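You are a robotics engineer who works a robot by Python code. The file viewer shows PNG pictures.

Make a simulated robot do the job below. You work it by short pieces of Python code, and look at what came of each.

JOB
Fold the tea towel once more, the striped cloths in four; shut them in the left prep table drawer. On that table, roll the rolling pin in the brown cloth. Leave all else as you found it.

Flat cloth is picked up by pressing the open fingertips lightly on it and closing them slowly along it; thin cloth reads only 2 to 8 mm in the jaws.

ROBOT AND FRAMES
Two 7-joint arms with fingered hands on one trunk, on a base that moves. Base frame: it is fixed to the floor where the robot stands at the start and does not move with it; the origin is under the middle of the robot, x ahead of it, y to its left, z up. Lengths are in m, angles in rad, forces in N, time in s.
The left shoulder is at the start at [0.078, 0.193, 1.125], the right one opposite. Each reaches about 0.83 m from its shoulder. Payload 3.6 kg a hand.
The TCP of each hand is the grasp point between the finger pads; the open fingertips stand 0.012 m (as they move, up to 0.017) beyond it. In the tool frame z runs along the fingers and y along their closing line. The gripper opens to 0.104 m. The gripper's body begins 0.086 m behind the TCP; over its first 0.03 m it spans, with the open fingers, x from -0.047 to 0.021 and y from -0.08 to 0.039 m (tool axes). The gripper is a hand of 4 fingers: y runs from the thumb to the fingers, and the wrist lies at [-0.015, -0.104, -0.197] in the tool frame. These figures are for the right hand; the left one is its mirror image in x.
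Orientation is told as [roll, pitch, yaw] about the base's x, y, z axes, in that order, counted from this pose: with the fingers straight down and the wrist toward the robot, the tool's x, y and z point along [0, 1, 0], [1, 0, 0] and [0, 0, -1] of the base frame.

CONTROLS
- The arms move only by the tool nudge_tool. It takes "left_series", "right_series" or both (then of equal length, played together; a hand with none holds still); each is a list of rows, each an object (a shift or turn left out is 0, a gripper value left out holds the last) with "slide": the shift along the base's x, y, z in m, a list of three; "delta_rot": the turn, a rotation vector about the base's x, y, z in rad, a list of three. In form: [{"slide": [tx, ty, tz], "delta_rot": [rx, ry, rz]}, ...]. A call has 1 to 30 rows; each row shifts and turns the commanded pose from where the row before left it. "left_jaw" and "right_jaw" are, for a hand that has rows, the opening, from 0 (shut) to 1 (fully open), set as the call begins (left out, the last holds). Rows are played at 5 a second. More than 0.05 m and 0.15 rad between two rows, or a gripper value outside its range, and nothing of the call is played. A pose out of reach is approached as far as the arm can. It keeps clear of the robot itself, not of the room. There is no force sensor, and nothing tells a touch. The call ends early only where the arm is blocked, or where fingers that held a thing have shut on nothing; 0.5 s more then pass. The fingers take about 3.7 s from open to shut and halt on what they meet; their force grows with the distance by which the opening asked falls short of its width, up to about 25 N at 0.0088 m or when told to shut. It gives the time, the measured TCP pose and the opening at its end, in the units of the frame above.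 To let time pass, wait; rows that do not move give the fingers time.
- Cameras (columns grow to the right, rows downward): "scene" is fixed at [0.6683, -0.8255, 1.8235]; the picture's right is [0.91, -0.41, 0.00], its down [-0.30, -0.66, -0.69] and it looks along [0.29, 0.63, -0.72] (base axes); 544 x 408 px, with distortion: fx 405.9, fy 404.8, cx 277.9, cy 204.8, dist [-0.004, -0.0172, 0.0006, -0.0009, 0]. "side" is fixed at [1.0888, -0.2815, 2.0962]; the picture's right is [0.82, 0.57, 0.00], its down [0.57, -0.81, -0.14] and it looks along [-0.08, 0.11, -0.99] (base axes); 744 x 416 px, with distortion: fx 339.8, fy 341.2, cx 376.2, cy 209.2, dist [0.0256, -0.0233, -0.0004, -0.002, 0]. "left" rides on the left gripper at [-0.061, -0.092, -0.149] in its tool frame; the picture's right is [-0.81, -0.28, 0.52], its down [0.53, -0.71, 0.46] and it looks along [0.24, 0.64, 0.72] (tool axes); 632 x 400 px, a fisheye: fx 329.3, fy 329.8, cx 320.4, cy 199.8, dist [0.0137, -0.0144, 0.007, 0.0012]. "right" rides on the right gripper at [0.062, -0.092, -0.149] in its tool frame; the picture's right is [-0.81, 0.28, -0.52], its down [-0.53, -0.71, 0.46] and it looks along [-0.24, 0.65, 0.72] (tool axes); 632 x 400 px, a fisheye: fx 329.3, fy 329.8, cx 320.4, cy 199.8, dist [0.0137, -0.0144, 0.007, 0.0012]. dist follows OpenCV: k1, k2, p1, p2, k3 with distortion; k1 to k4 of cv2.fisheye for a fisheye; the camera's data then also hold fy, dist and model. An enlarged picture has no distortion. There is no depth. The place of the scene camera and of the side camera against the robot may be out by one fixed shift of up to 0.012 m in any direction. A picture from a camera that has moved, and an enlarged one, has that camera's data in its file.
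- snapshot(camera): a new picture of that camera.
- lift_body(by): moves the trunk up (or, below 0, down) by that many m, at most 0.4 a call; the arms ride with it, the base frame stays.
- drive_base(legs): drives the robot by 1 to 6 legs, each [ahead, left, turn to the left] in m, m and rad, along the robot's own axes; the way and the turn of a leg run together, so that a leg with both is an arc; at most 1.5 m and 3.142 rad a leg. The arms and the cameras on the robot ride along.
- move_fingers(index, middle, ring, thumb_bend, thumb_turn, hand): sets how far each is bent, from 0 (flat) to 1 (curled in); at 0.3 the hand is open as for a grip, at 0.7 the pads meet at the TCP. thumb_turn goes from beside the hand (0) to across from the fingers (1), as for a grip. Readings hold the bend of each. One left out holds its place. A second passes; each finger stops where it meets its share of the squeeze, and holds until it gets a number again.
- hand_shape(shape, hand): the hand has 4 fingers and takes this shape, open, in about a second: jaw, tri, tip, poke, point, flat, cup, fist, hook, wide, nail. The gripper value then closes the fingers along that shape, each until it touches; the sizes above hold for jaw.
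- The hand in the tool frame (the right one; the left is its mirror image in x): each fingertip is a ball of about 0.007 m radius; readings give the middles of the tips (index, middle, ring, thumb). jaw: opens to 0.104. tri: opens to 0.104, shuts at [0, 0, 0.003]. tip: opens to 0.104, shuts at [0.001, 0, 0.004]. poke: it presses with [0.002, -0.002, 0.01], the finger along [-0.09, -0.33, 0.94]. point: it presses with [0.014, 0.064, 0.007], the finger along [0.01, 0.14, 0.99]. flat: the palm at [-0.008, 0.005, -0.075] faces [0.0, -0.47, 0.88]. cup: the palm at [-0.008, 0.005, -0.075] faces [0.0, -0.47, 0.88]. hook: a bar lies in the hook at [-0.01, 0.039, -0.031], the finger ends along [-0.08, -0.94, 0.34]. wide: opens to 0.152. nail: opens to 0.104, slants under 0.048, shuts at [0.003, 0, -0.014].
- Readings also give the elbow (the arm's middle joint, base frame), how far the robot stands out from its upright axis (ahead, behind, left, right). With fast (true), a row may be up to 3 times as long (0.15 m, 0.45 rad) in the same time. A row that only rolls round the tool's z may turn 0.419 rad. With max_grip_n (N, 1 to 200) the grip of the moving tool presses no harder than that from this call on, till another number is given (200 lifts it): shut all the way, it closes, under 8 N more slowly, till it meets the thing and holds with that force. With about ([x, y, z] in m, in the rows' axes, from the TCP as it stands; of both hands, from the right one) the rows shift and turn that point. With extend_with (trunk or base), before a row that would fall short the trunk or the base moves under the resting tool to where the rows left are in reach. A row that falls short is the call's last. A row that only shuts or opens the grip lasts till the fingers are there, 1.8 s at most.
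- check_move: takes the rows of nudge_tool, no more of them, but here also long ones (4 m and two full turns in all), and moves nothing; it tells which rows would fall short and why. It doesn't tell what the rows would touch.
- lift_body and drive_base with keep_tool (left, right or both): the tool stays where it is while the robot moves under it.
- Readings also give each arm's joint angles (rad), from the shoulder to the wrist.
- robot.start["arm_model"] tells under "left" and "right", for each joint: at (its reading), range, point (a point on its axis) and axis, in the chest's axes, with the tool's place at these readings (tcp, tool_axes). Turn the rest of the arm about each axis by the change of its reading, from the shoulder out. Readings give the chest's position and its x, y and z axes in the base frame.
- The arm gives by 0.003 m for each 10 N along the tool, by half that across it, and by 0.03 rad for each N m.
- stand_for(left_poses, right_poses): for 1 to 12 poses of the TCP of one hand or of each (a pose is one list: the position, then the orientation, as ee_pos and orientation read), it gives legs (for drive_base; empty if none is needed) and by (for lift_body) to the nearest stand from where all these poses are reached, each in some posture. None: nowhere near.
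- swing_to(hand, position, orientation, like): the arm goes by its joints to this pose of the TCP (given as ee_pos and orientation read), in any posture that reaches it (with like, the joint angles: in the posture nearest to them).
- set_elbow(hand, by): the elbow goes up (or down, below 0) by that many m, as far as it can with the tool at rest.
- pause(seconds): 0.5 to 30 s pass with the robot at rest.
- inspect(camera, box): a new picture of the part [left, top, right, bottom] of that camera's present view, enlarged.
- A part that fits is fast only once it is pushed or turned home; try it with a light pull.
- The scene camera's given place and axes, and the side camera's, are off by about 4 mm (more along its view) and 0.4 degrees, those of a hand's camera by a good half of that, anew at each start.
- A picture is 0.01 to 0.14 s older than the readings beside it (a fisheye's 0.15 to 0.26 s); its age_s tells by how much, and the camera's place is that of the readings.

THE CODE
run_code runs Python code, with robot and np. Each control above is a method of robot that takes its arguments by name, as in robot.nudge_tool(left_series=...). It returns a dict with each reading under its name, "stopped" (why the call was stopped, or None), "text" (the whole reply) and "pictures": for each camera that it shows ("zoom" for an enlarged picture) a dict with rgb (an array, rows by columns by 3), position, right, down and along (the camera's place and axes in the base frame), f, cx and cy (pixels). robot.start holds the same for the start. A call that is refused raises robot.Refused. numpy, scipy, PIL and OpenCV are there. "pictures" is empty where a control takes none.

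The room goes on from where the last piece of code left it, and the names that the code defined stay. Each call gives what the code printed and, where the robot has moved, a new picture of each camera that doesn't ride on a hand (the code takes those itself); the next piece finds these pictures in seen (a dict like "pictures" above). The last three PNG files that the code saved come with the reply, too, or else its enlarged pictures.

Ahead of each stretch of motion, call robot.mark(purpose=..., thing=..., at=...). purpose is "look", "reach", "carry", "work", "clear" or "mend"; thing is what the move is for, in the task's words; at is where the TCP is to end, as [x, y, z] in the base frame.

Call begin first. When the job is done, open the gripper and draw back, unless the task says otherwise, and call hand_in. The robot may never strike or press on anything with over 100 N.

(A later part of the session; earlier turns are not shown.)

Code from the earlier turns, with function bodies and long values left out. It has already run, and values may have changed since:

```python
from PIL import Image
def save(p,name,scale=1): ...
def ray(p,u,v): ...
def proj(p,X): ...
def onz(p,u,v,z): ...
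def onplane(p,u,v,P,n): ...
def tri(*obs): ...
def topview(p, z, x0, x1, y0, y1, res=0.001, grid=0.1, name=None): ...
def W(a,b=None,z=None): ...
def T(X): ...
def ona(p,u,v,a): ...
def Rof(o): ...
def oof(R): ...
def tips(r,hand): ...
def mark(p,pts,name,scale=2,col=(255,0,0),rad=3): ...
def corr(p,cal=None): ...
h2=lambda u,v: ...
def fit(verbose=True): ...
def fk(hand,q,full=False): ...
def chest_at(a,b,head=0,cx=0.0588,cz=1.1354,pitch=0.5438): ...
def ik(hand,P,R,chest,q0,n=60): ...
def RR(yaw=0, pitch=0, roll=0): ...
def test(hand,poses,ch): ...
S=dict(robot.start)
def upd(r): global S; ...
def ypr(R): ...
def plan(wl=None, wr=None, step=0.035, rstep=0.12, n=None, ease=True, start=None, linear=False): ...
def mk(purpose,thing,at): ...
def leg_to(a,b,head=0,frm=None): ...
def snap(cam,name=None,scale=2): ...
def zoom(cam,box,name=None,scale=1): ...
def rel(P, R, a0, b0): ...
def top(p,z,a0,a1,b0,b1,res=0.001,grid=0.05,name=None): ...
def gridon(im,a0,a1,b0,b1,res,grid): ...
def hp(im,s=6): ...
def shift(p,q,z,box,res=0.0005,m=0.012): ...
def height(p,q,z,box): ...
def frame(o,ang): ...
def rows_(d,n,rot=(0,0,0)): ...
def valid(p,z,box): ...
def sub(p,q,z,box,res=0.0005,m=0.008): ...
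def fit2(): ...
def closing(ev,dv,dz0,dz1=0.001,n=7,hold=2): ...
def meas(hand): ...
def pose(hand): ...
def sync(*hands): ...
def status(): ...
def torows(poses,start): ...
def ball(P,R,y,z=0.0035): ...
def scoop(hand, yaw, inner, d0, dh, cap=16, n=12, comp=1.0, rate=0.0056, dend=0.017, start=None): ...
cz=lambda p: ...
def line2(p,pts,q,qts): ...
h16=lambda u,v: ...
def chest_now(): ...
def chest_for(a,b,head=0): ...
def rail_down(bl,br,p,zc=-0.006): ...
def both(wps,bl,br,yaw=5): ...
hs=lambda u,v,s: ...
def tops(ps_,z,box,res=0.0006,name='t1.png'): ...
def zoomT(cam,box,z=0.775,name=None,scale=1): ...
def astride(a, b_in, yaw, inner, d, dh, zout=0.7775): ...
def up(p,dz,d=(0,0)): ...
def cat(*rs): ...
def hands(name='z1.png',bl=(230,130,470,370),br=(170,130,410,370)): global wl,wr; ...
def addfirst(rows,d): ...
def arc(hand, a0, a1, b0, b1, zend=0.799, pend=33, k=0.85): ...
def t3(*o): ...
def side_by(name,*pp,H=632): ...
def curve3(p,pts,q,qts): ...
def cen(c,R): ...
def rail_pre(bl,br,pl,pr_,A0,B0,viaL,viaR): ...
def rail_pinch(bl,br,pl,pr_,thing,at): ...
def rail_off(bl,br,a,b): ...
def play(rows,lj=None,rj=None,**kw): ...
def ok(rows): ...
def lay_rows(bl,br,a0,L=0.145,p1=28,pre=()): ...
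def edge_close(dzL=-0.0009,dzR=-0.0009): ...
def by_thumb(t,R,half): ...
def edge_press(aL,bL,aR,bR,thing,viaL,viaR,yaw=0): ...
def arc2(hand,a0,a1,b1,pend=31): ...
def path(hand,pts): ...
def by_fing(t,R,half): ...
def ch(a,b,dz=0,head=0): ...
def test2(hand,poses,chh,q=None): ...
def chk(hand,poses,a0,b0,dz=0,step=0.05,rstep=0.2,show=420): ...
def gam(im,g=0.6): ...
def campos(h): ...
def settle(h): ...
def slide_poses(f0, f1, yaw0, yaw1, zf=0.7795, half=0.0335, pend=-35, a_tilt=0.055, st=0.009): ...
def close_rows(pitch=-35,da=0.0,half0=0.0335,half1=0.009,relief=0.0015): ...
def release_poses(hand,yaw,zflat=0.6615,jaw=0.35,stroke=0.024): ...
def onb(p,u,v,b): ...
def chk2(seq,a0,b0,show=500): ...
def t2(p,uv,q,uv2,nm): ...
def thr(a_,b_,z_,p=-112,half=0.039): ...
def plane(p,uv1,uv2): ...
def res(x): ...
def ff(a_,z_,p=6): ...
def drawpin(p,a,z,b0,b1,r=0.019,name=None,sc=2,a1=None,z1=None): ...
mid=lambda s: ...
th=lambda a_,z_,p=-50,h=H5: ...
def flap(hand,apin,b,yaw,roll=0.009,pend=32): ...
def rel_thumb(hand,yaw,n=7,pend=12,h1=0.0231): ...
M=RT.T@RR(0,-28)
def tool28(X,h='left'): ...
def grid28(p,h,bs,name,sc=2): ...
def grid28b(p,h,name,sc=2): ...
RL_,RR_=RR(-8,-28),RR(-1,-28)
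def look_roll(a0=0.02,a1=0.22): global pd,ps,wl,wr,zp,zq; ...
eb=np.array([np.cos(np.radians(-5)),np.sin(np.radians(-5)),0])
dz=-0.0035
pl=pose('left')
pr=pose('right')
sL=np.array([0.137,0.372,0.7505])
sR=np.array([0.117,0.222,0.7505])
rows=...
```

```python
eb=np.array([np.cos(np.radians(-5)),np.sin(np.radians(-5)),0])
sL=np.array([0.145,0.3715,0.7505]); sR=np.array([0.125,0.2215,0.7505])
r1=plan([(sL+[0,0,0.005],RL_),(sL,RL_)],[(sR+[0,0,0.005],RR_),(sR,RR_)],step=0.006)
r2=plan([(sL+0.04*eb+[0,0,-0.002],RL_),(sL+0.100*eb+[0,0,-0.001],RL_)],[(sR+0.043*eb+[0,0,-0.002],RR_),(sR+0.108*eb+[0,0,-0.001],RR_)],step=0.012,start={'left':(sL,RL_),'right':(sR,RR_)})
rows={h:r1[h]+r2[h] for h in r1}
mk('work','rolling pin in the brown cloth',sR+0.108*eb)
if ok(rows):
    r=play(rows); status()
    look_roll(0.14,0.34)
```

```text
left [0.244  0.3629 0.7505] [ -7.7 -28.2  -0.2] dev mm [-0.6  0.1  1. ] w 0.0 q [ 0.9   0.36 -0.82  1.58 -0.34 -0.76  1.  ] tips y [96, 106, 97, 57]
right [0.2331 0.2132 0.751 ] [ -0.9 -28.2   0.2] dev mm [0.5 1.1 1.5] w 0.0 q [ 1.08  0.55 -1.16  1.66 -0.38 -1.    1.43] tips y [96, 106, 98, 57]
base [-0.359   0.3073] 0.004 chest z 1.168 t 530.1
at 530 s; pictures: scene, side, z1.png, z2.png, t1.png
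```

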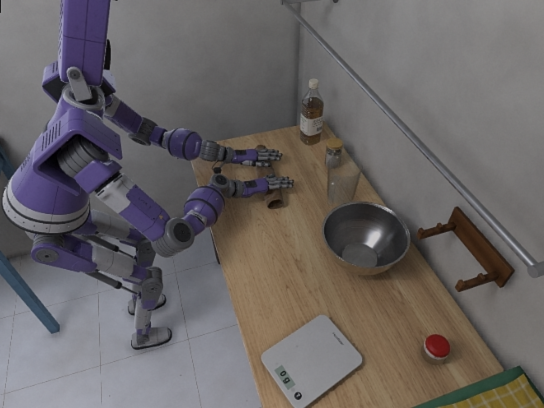

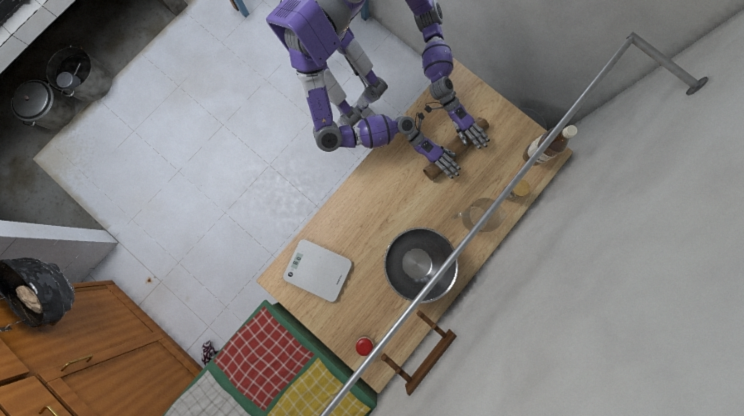

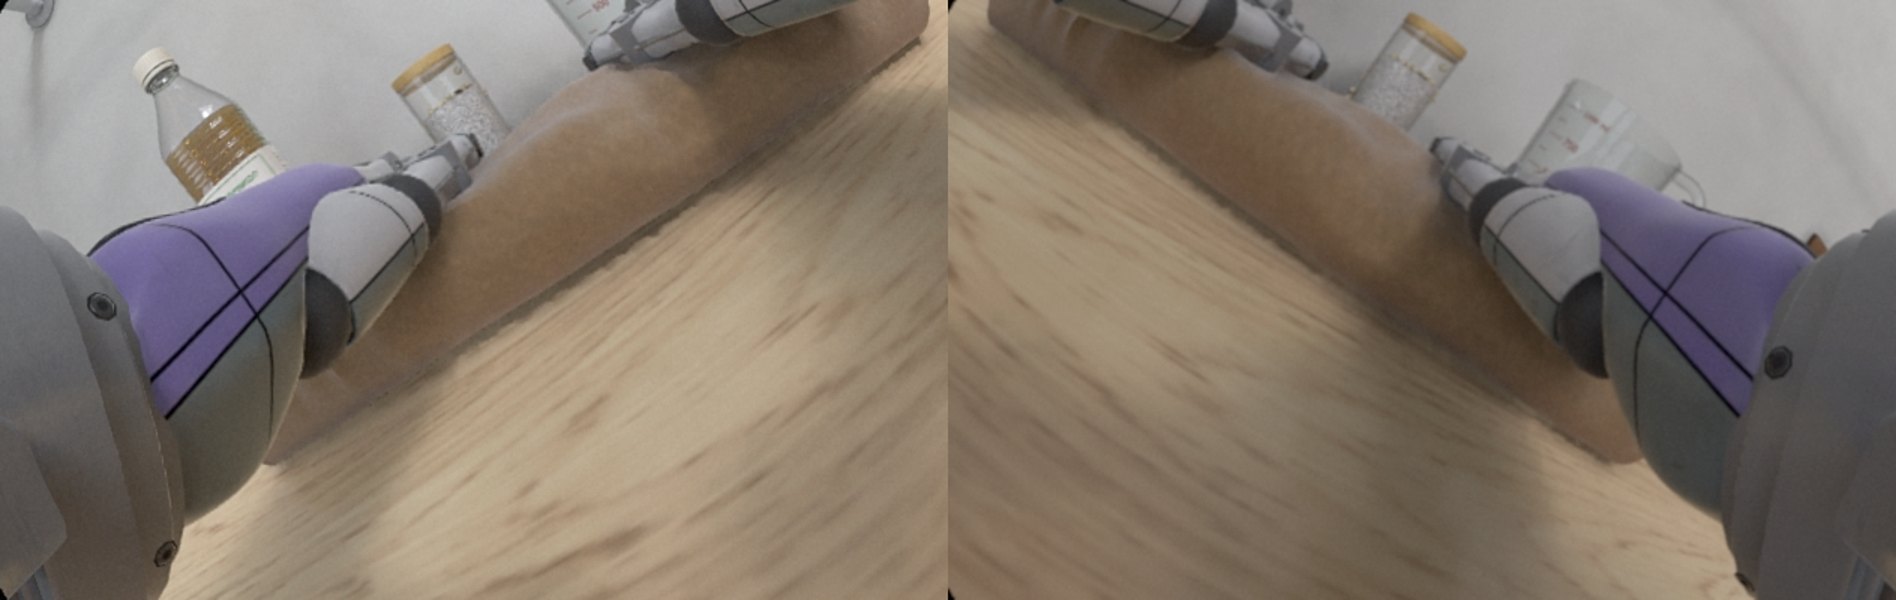

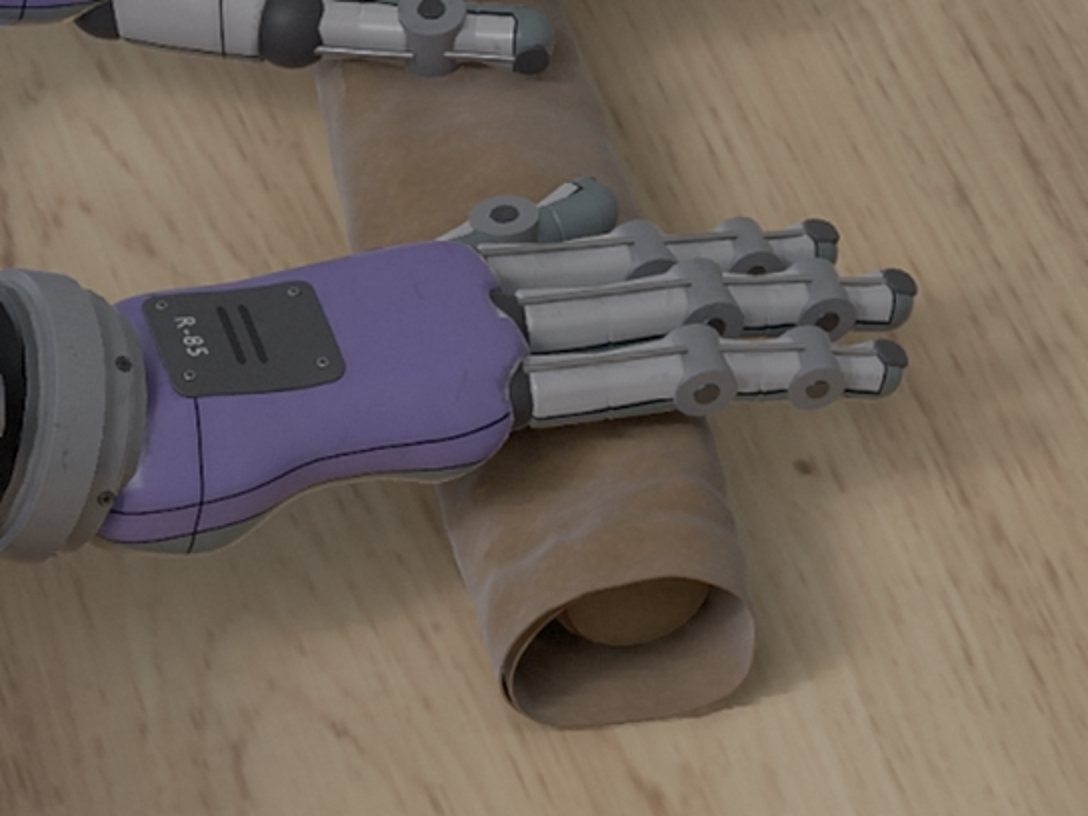

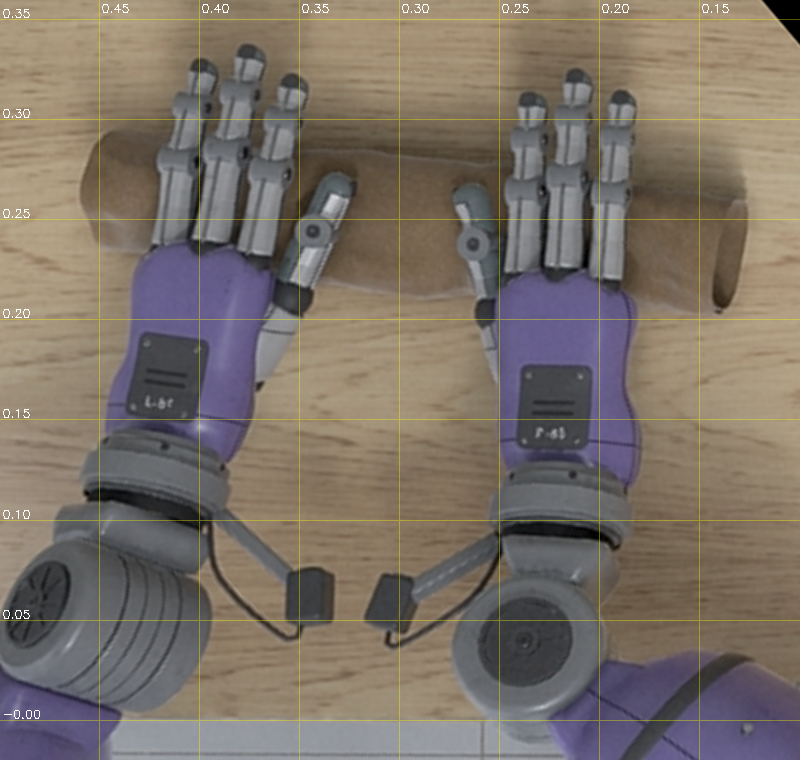

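```python
pl=pose('left'); pr=pose('right')
rows={h:rows_((0,0,0.002),1)+rows_((0,0,0.003),1)+rows_((0,0,0.005),1)+rows_((0,0,0.009),1) for h in ('left','right')}
eL=((0.15,0.40,0.825),RR(-7,-28)); eR=((0.14,0.20,0.825),RR(2,-28))
r2=plan([(pl[0]+[-0.02,0.006,0.05],RL_),eL],[(pr[0]+[-0.02,-0.002,0.05],RR_),eR],step=0.025,start={'left':up(pl,0.019),'right':up(pr,0.019)})
rows={h:rows[h]+r2[h] for h in rows}
mk('clear','rolling pin in the brown cloth',eR[0])
if ok(rows):
    r=play(rows); status()
    look_roll(0.14,0.34)
```

```text
left [0.1495 0.4001 0.8257] [ -7.2 -28.2  -0.1] dev mm [-0.5  0.1  0.7] w 0.0 q [ 0.73  0.61 -0.77  2.15 -0.26 -1.05  0.96] tips y [96, 106, 97, 56]
right [0.1395 0.2006 0.8255] [  1.9 -28.    0.1] dev mm [-0.5  0.6  0.5] w 0.0 q [ 1.    0.78 -1.14  2.19 -0.32 -1.25  1.34] tips y [96, 106, 98, 56]
base [-0.359   0.3073] 0.004 chest z 1.1681 t 532.9
at 533 s; pictures: scene, side, z1.png, z2.png, t1.png
```

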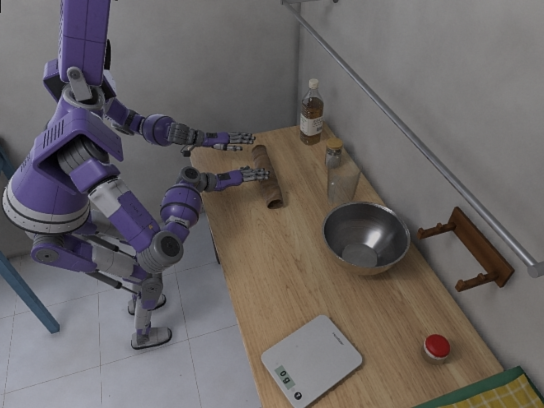

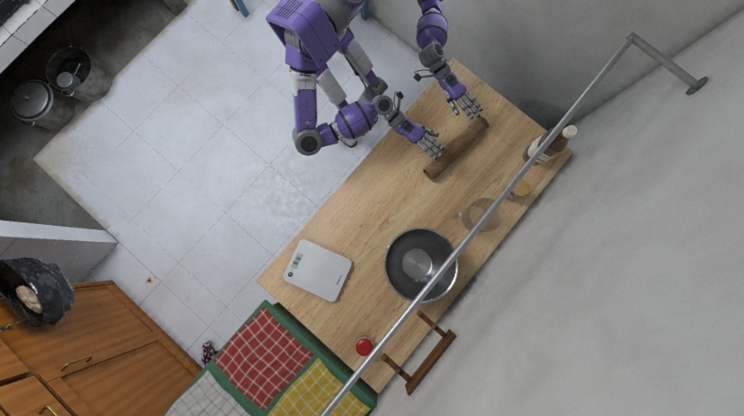

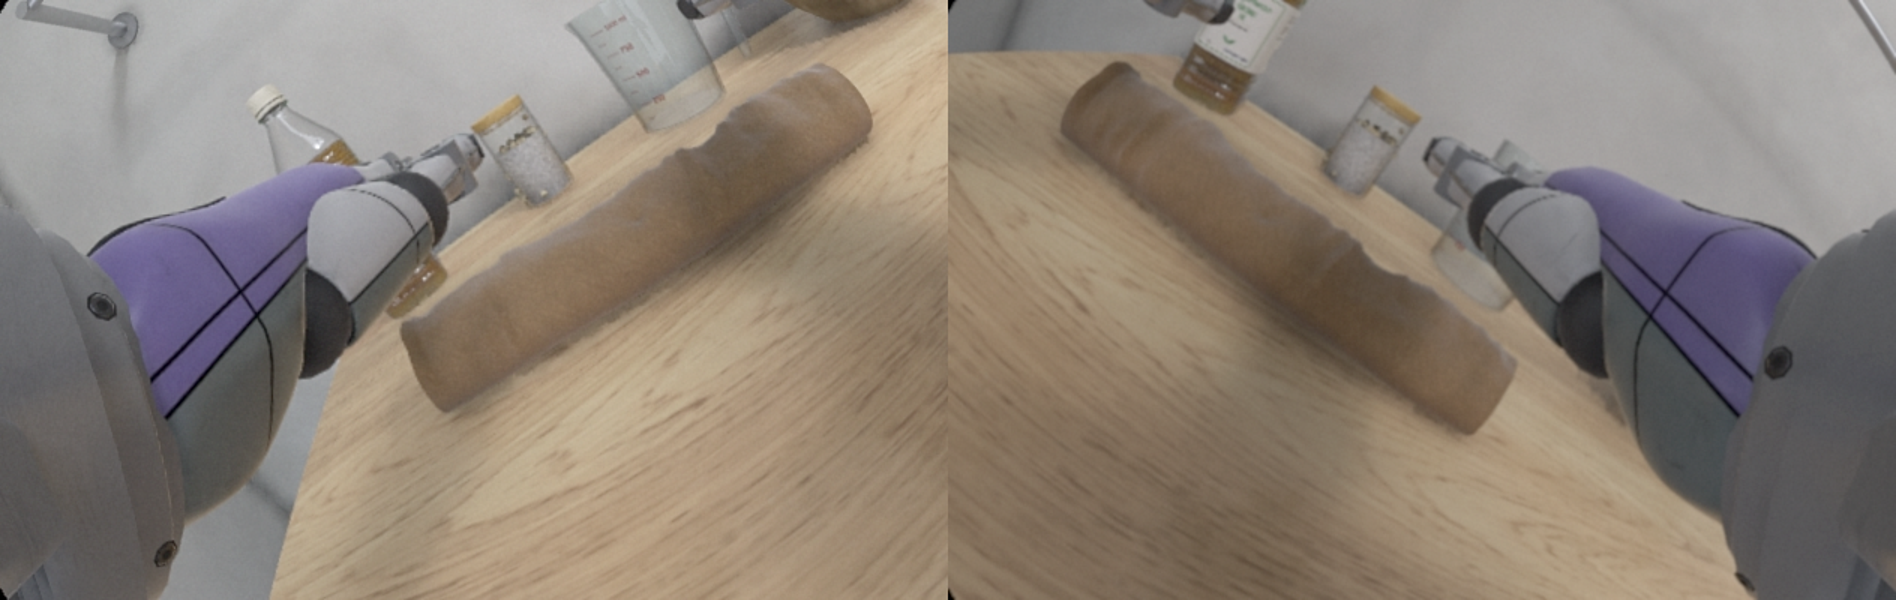

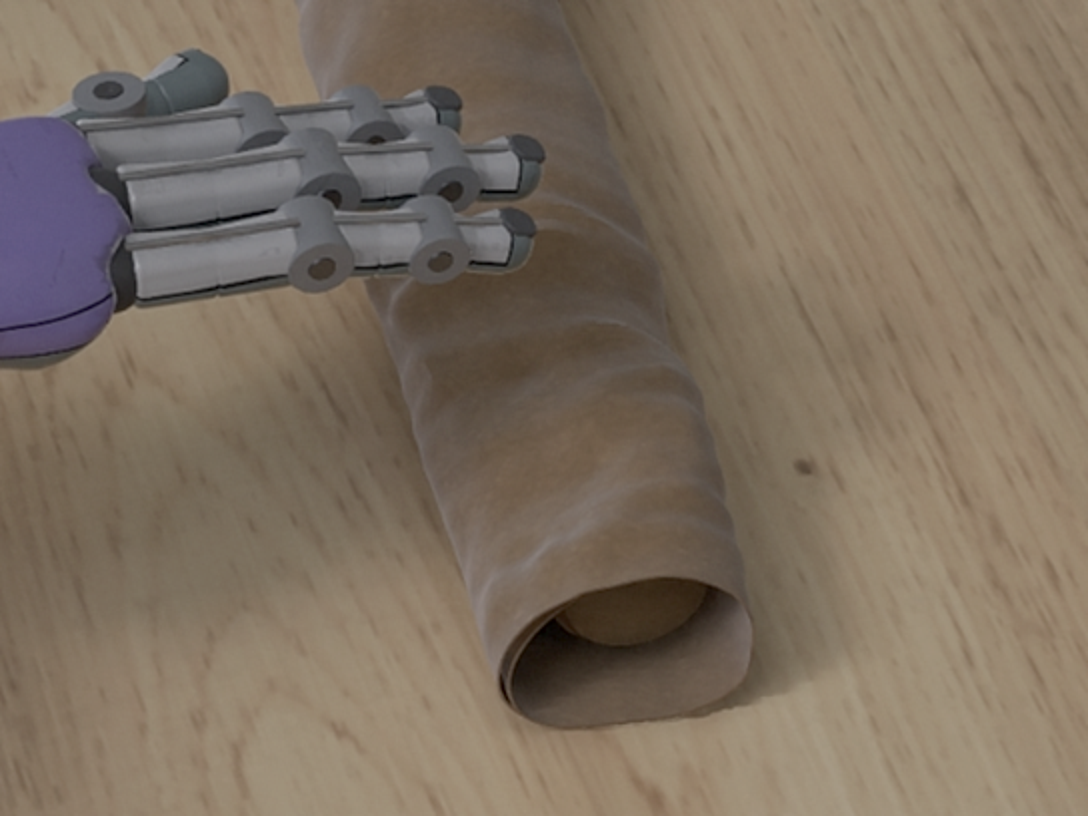

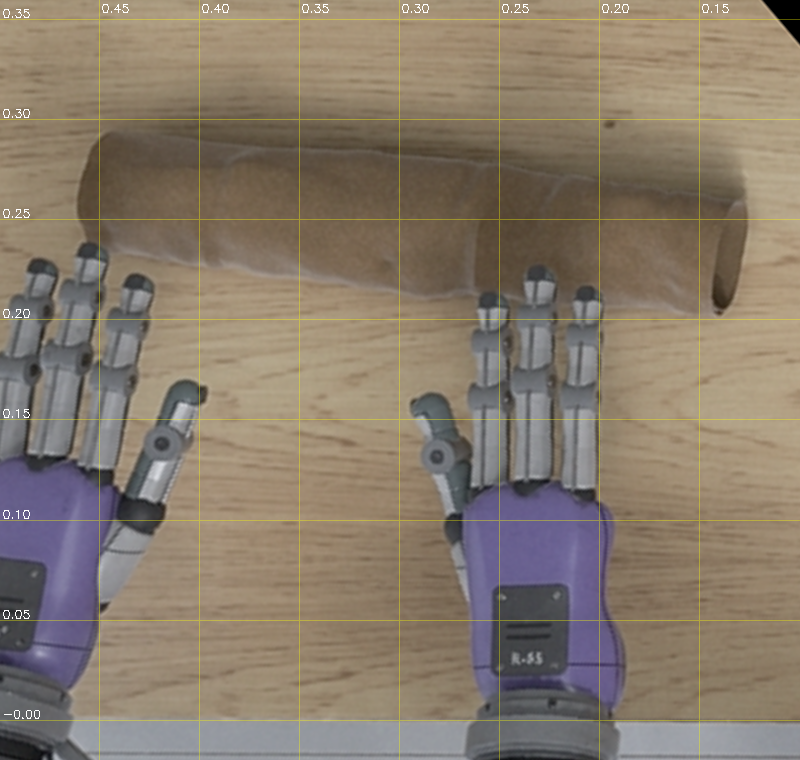

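```python
eL=((0.02,0.44,0.822),RR(-7,-33)); eR=((0.02,0.165,0.822),RR(5,-33))
rows=plan([eL],[eR],step=0.03)
mk('clear','rolling pin in the brown cloth',eR[0])
if ok(rows):
    r=play(rows)
    r=upd(robot.hand_shape(shape='jaw',hand='right')); r=upd(robot.hand_shape(shape='jaw',hand='left'))
    status()
ps=snap('scene'); pd=snap('side')
zp=zoomT('scene',(0.15,0.36,0.10,0.48),0.79); Image.fromarray(gam(zp['rgb'],0.75)).resize((1088,816),Image.BICUBIC).save('z2.png')
zq=zoomT('side',(0.12,0.38,0.10,0.50),0.79); zq=dict(zq); zq['rgb']=gam(zq['rgb'],0.75); tops([zq],0.7912,(0.14,0.36,0.10,0.50),0.0004)
wl=snap('left'); wr=snap('right'); Image.fromarray(gam(np.hstack([wl['rgb'],wr['rgb']]),0.75)).resize((1896,600),Image.BICUBIC).save('z1.png')
```

```text
left [0.02   0.4397 0.8224] [ -6.9 -33.3  -0.2] dev mm [ 0.  -0.3  0.4] w 0.0986 q [ 0.22  0.84 -0.71  2.45 -0.73 -0.97  1.24] tips y [61, 62, 65, -53]
right [0.0201 0.1658 0.8223] [  4.8 -32.8   0.2] dev mm [0.1 0.8 0.3] w 0.1001 q [ 0.7   1.04 -1.26  2.46 -0.77 -1.26  1.56] tips y [58, 60, 59, -60]
base [-0.359   0.3073] 0.004 chest z 1.1681 t 536.6
at 537 s; pictures: scene, side, z2.png, t1.png, z1.png
```

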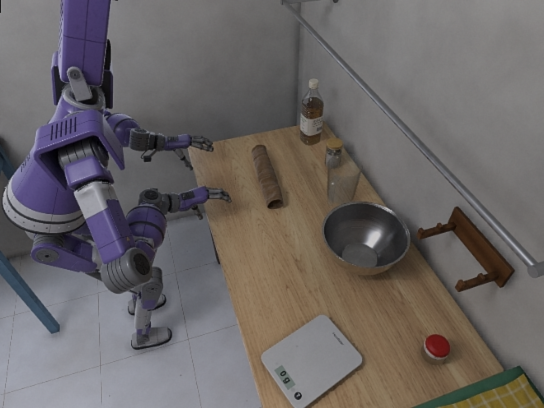

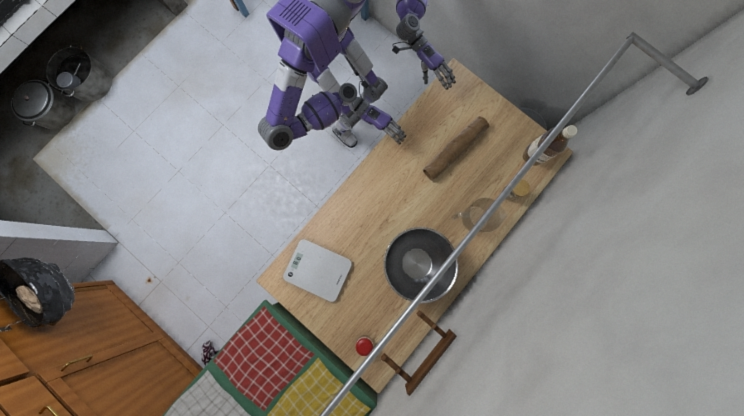

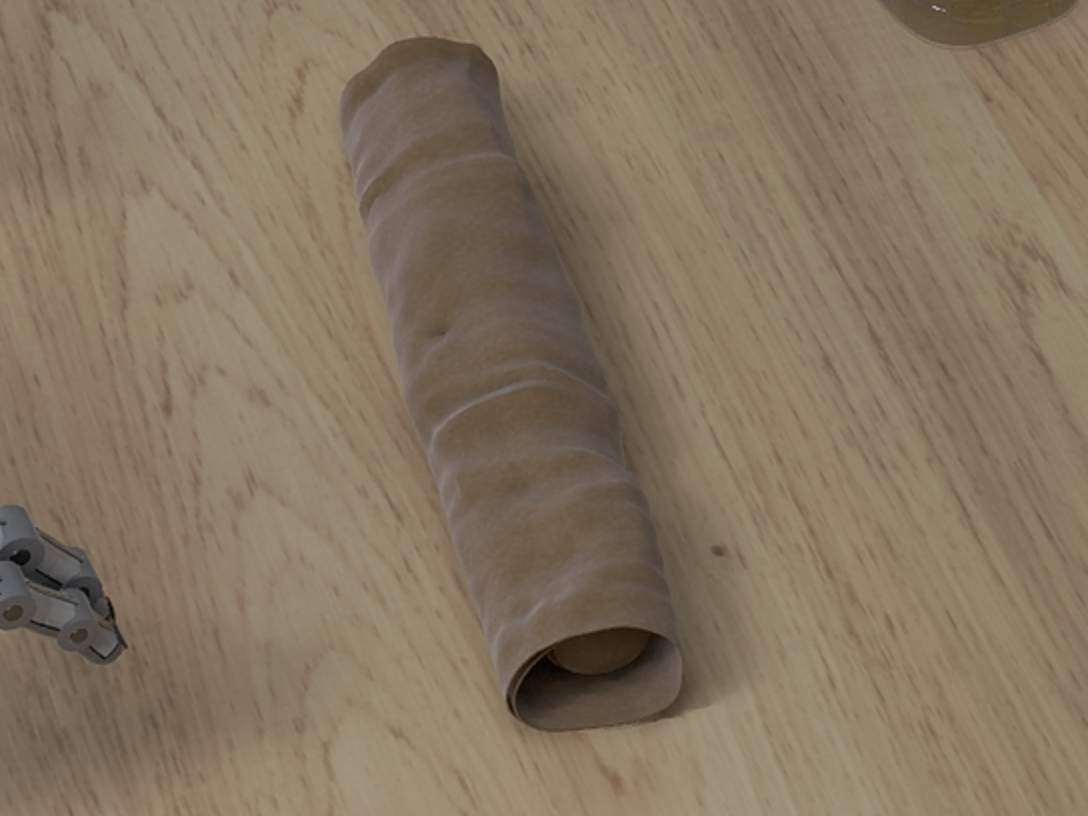

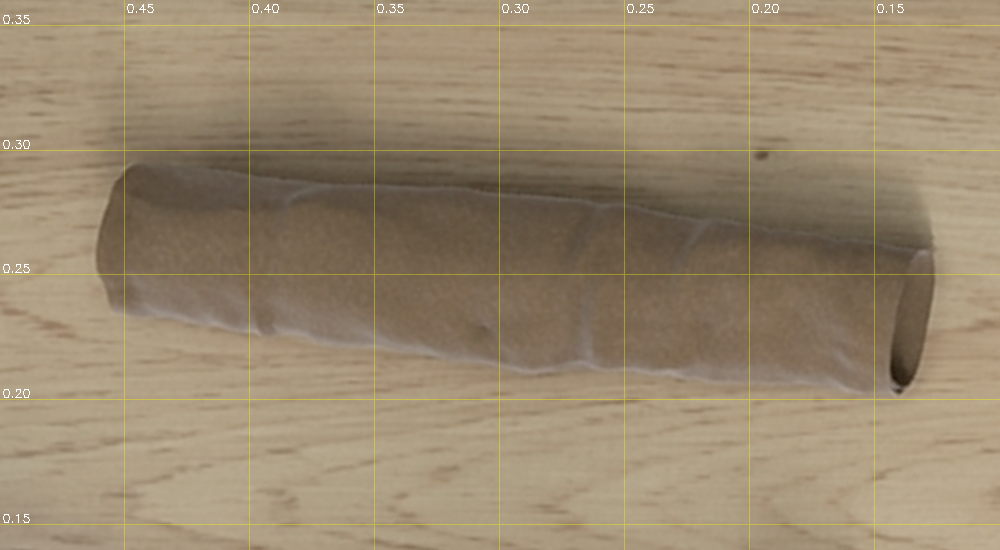

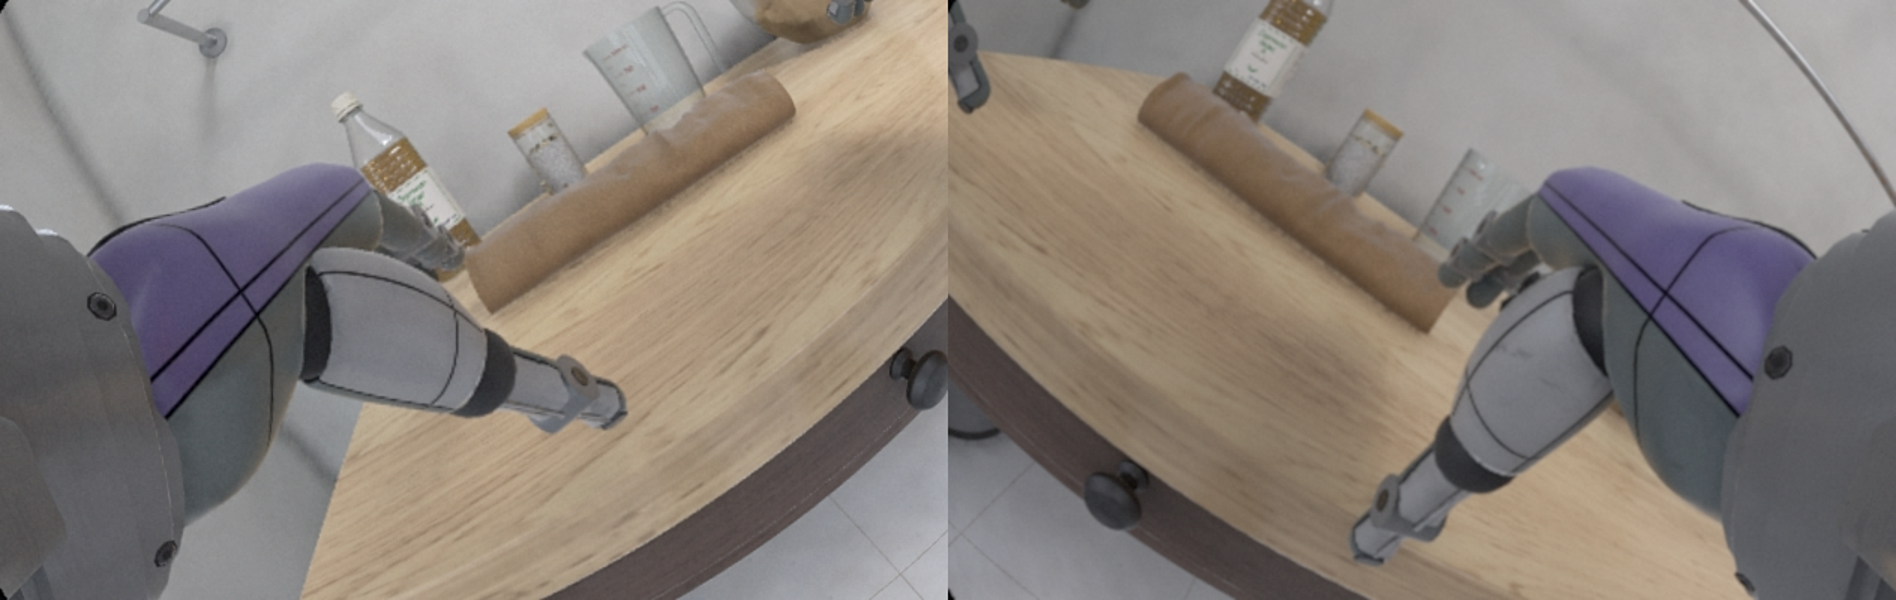

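```python
r=upd(robot.pause(seconds=3))
ps=snap('scene'); pd=snap('side'); s0=robot.start['pictures']
Image.fromarray(np.vstack([np.hstack([s0['scene']['rgb'],s0['side']['rgb'][:408]]),np.hstack([ps['rgb'],pd['rgb'][:408]])])).resize((1932,1224),Image.BICUBIC).save('o.png')
zq2=zoomT('side',(0.12,0.38,0.10,0.50),0.79); zq2=dict(zq2); zq2['rgb']=gam(zq2['rgb'],0.75); tops([zq,zq2],0.7912,(0.14,0.36,0.10,0.50),0.0005)
wr=snap('right'); wl=snap('left')
k=proj(wr,W(np.array([[0.018,0.2485,0.678]])))[0]; print(k)
a_=zoom('right',(0,230,260,400)); Image.fromarray(gam(a_['rgb'],0.7)).save('z1.png'); status()
```

```text
[120.2476 329.7484]
left [0.0199 0.4397 0.8224] [ -6.9 -33.3  -0.2] dev mm [-0.1 -0.3  0.4] w 0.102 q [ 0.22  0.84 -0.71  2.45 -0.73 -0.97  1.24] tips y [58, 60, 59, -60]
right [0.0201 0.1658 0.8223] [  4.8 -32.8   0.3] dev mm [0.1 0.8 0.3] w 0.1001 q [ 0.7   1.04 -1.26  2.46 -0.77 -1.26  1.56] tips y [58, 60, 59, -60]
base [-0.359   0.3073] 0.004 chest z 1.1681 t 539.6
at 540 s; pictures: scene, side, o.png, t1.png, z1.png
```

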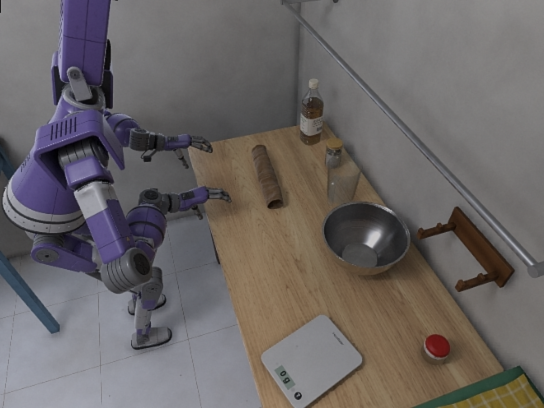

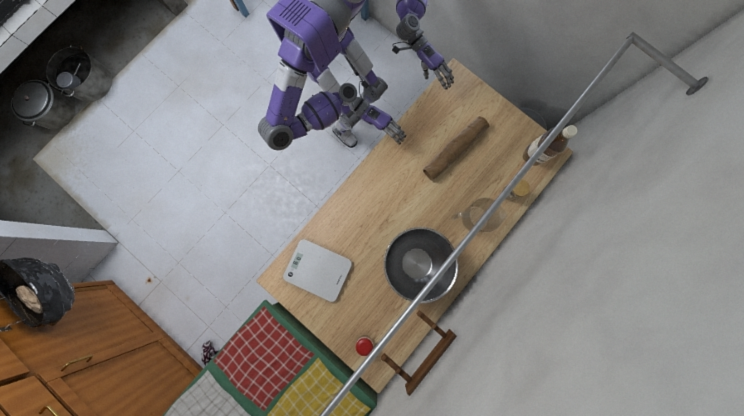

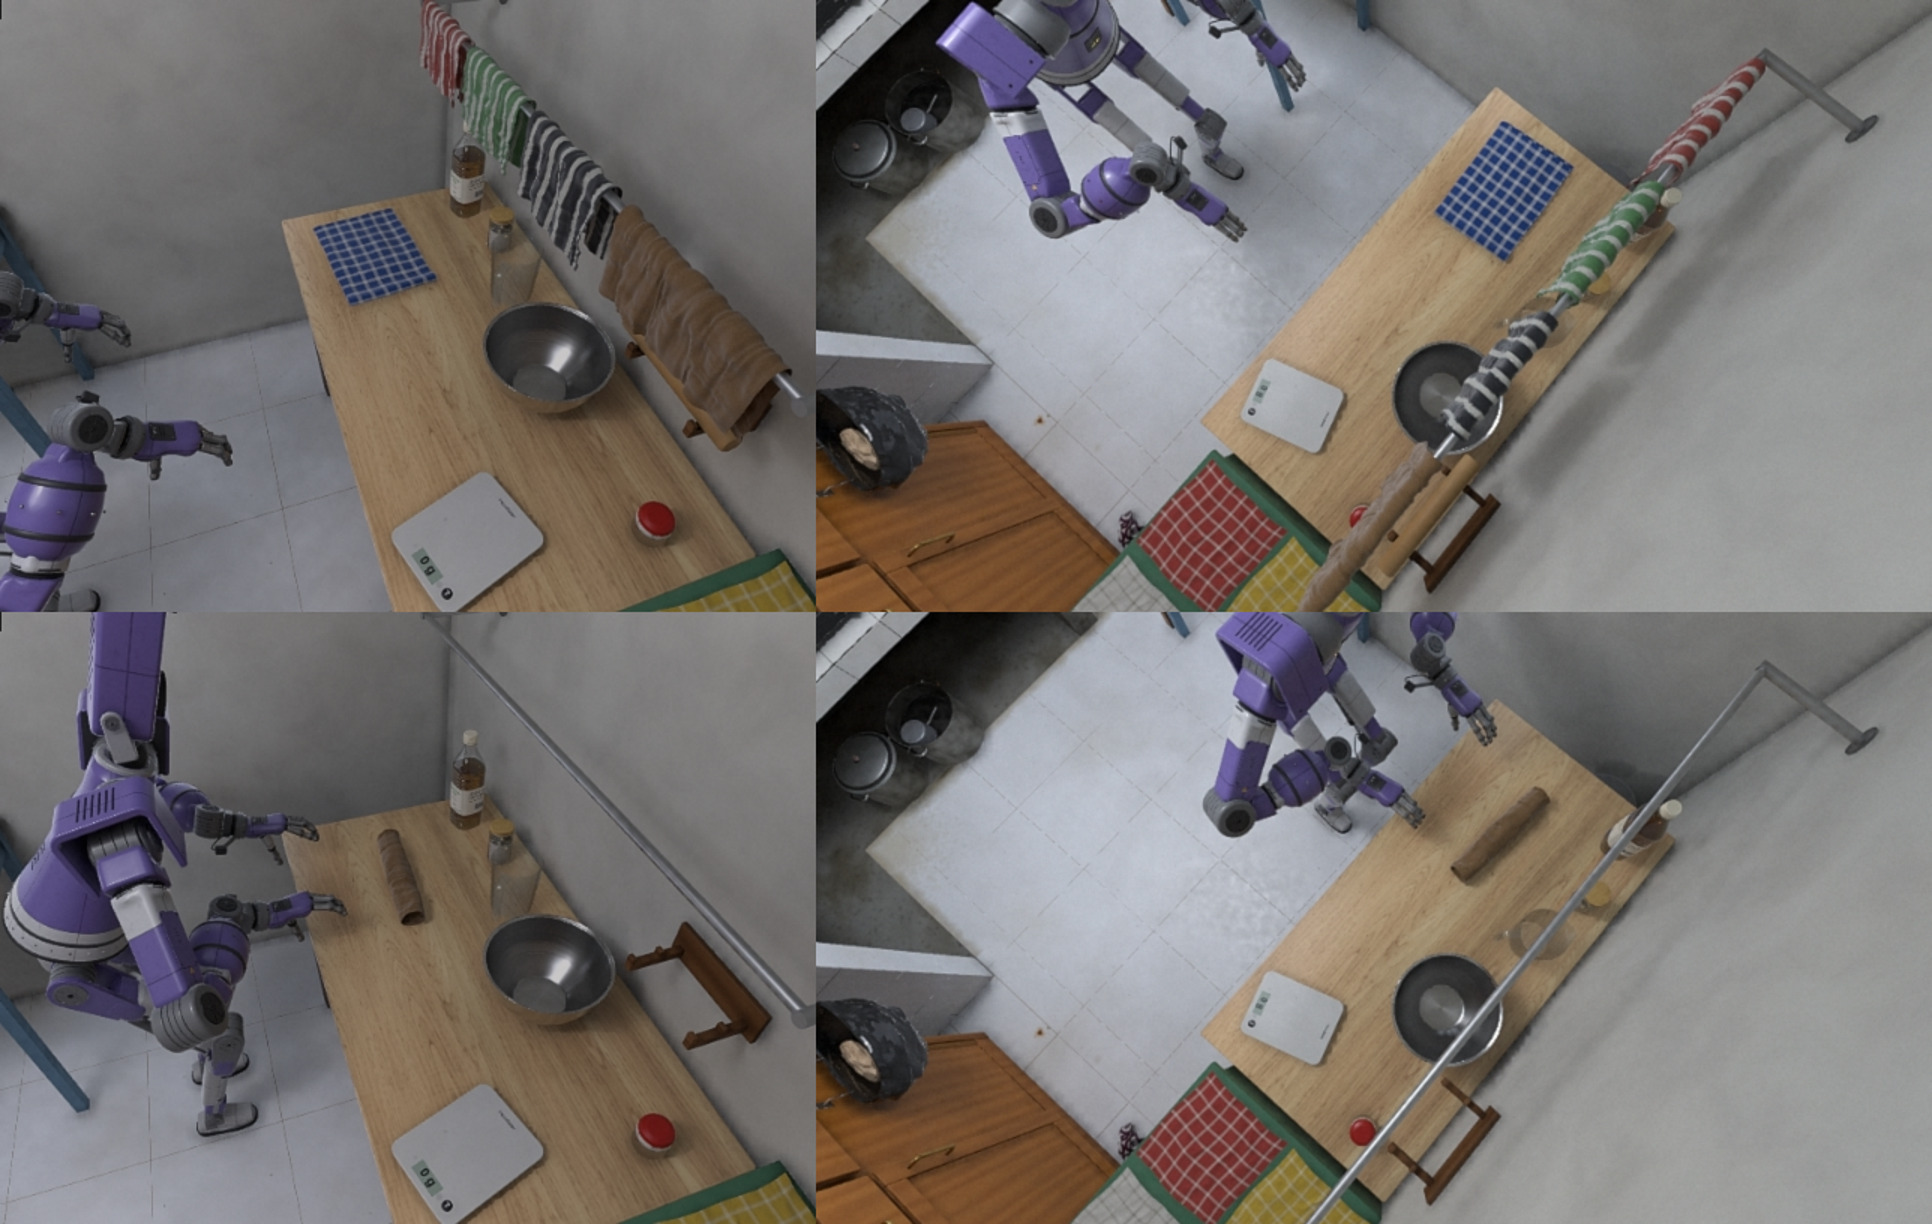

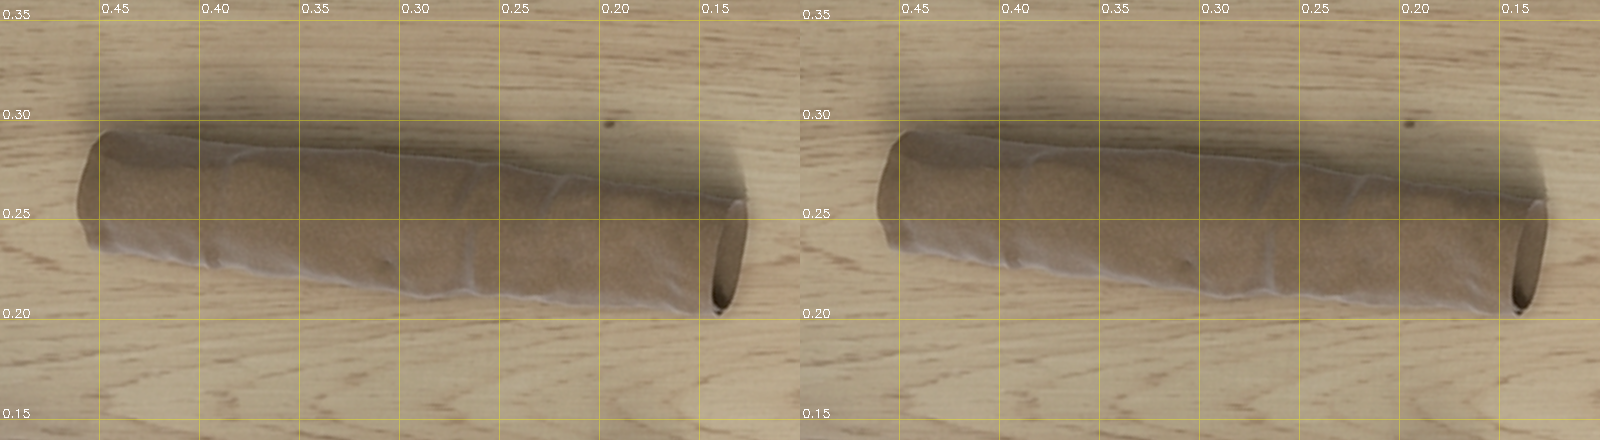

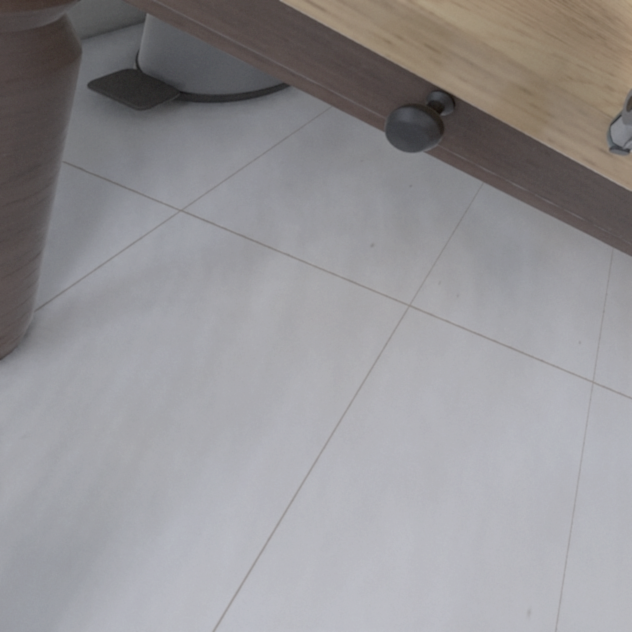

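Request:
hand_in()

```text
Handed in.
```

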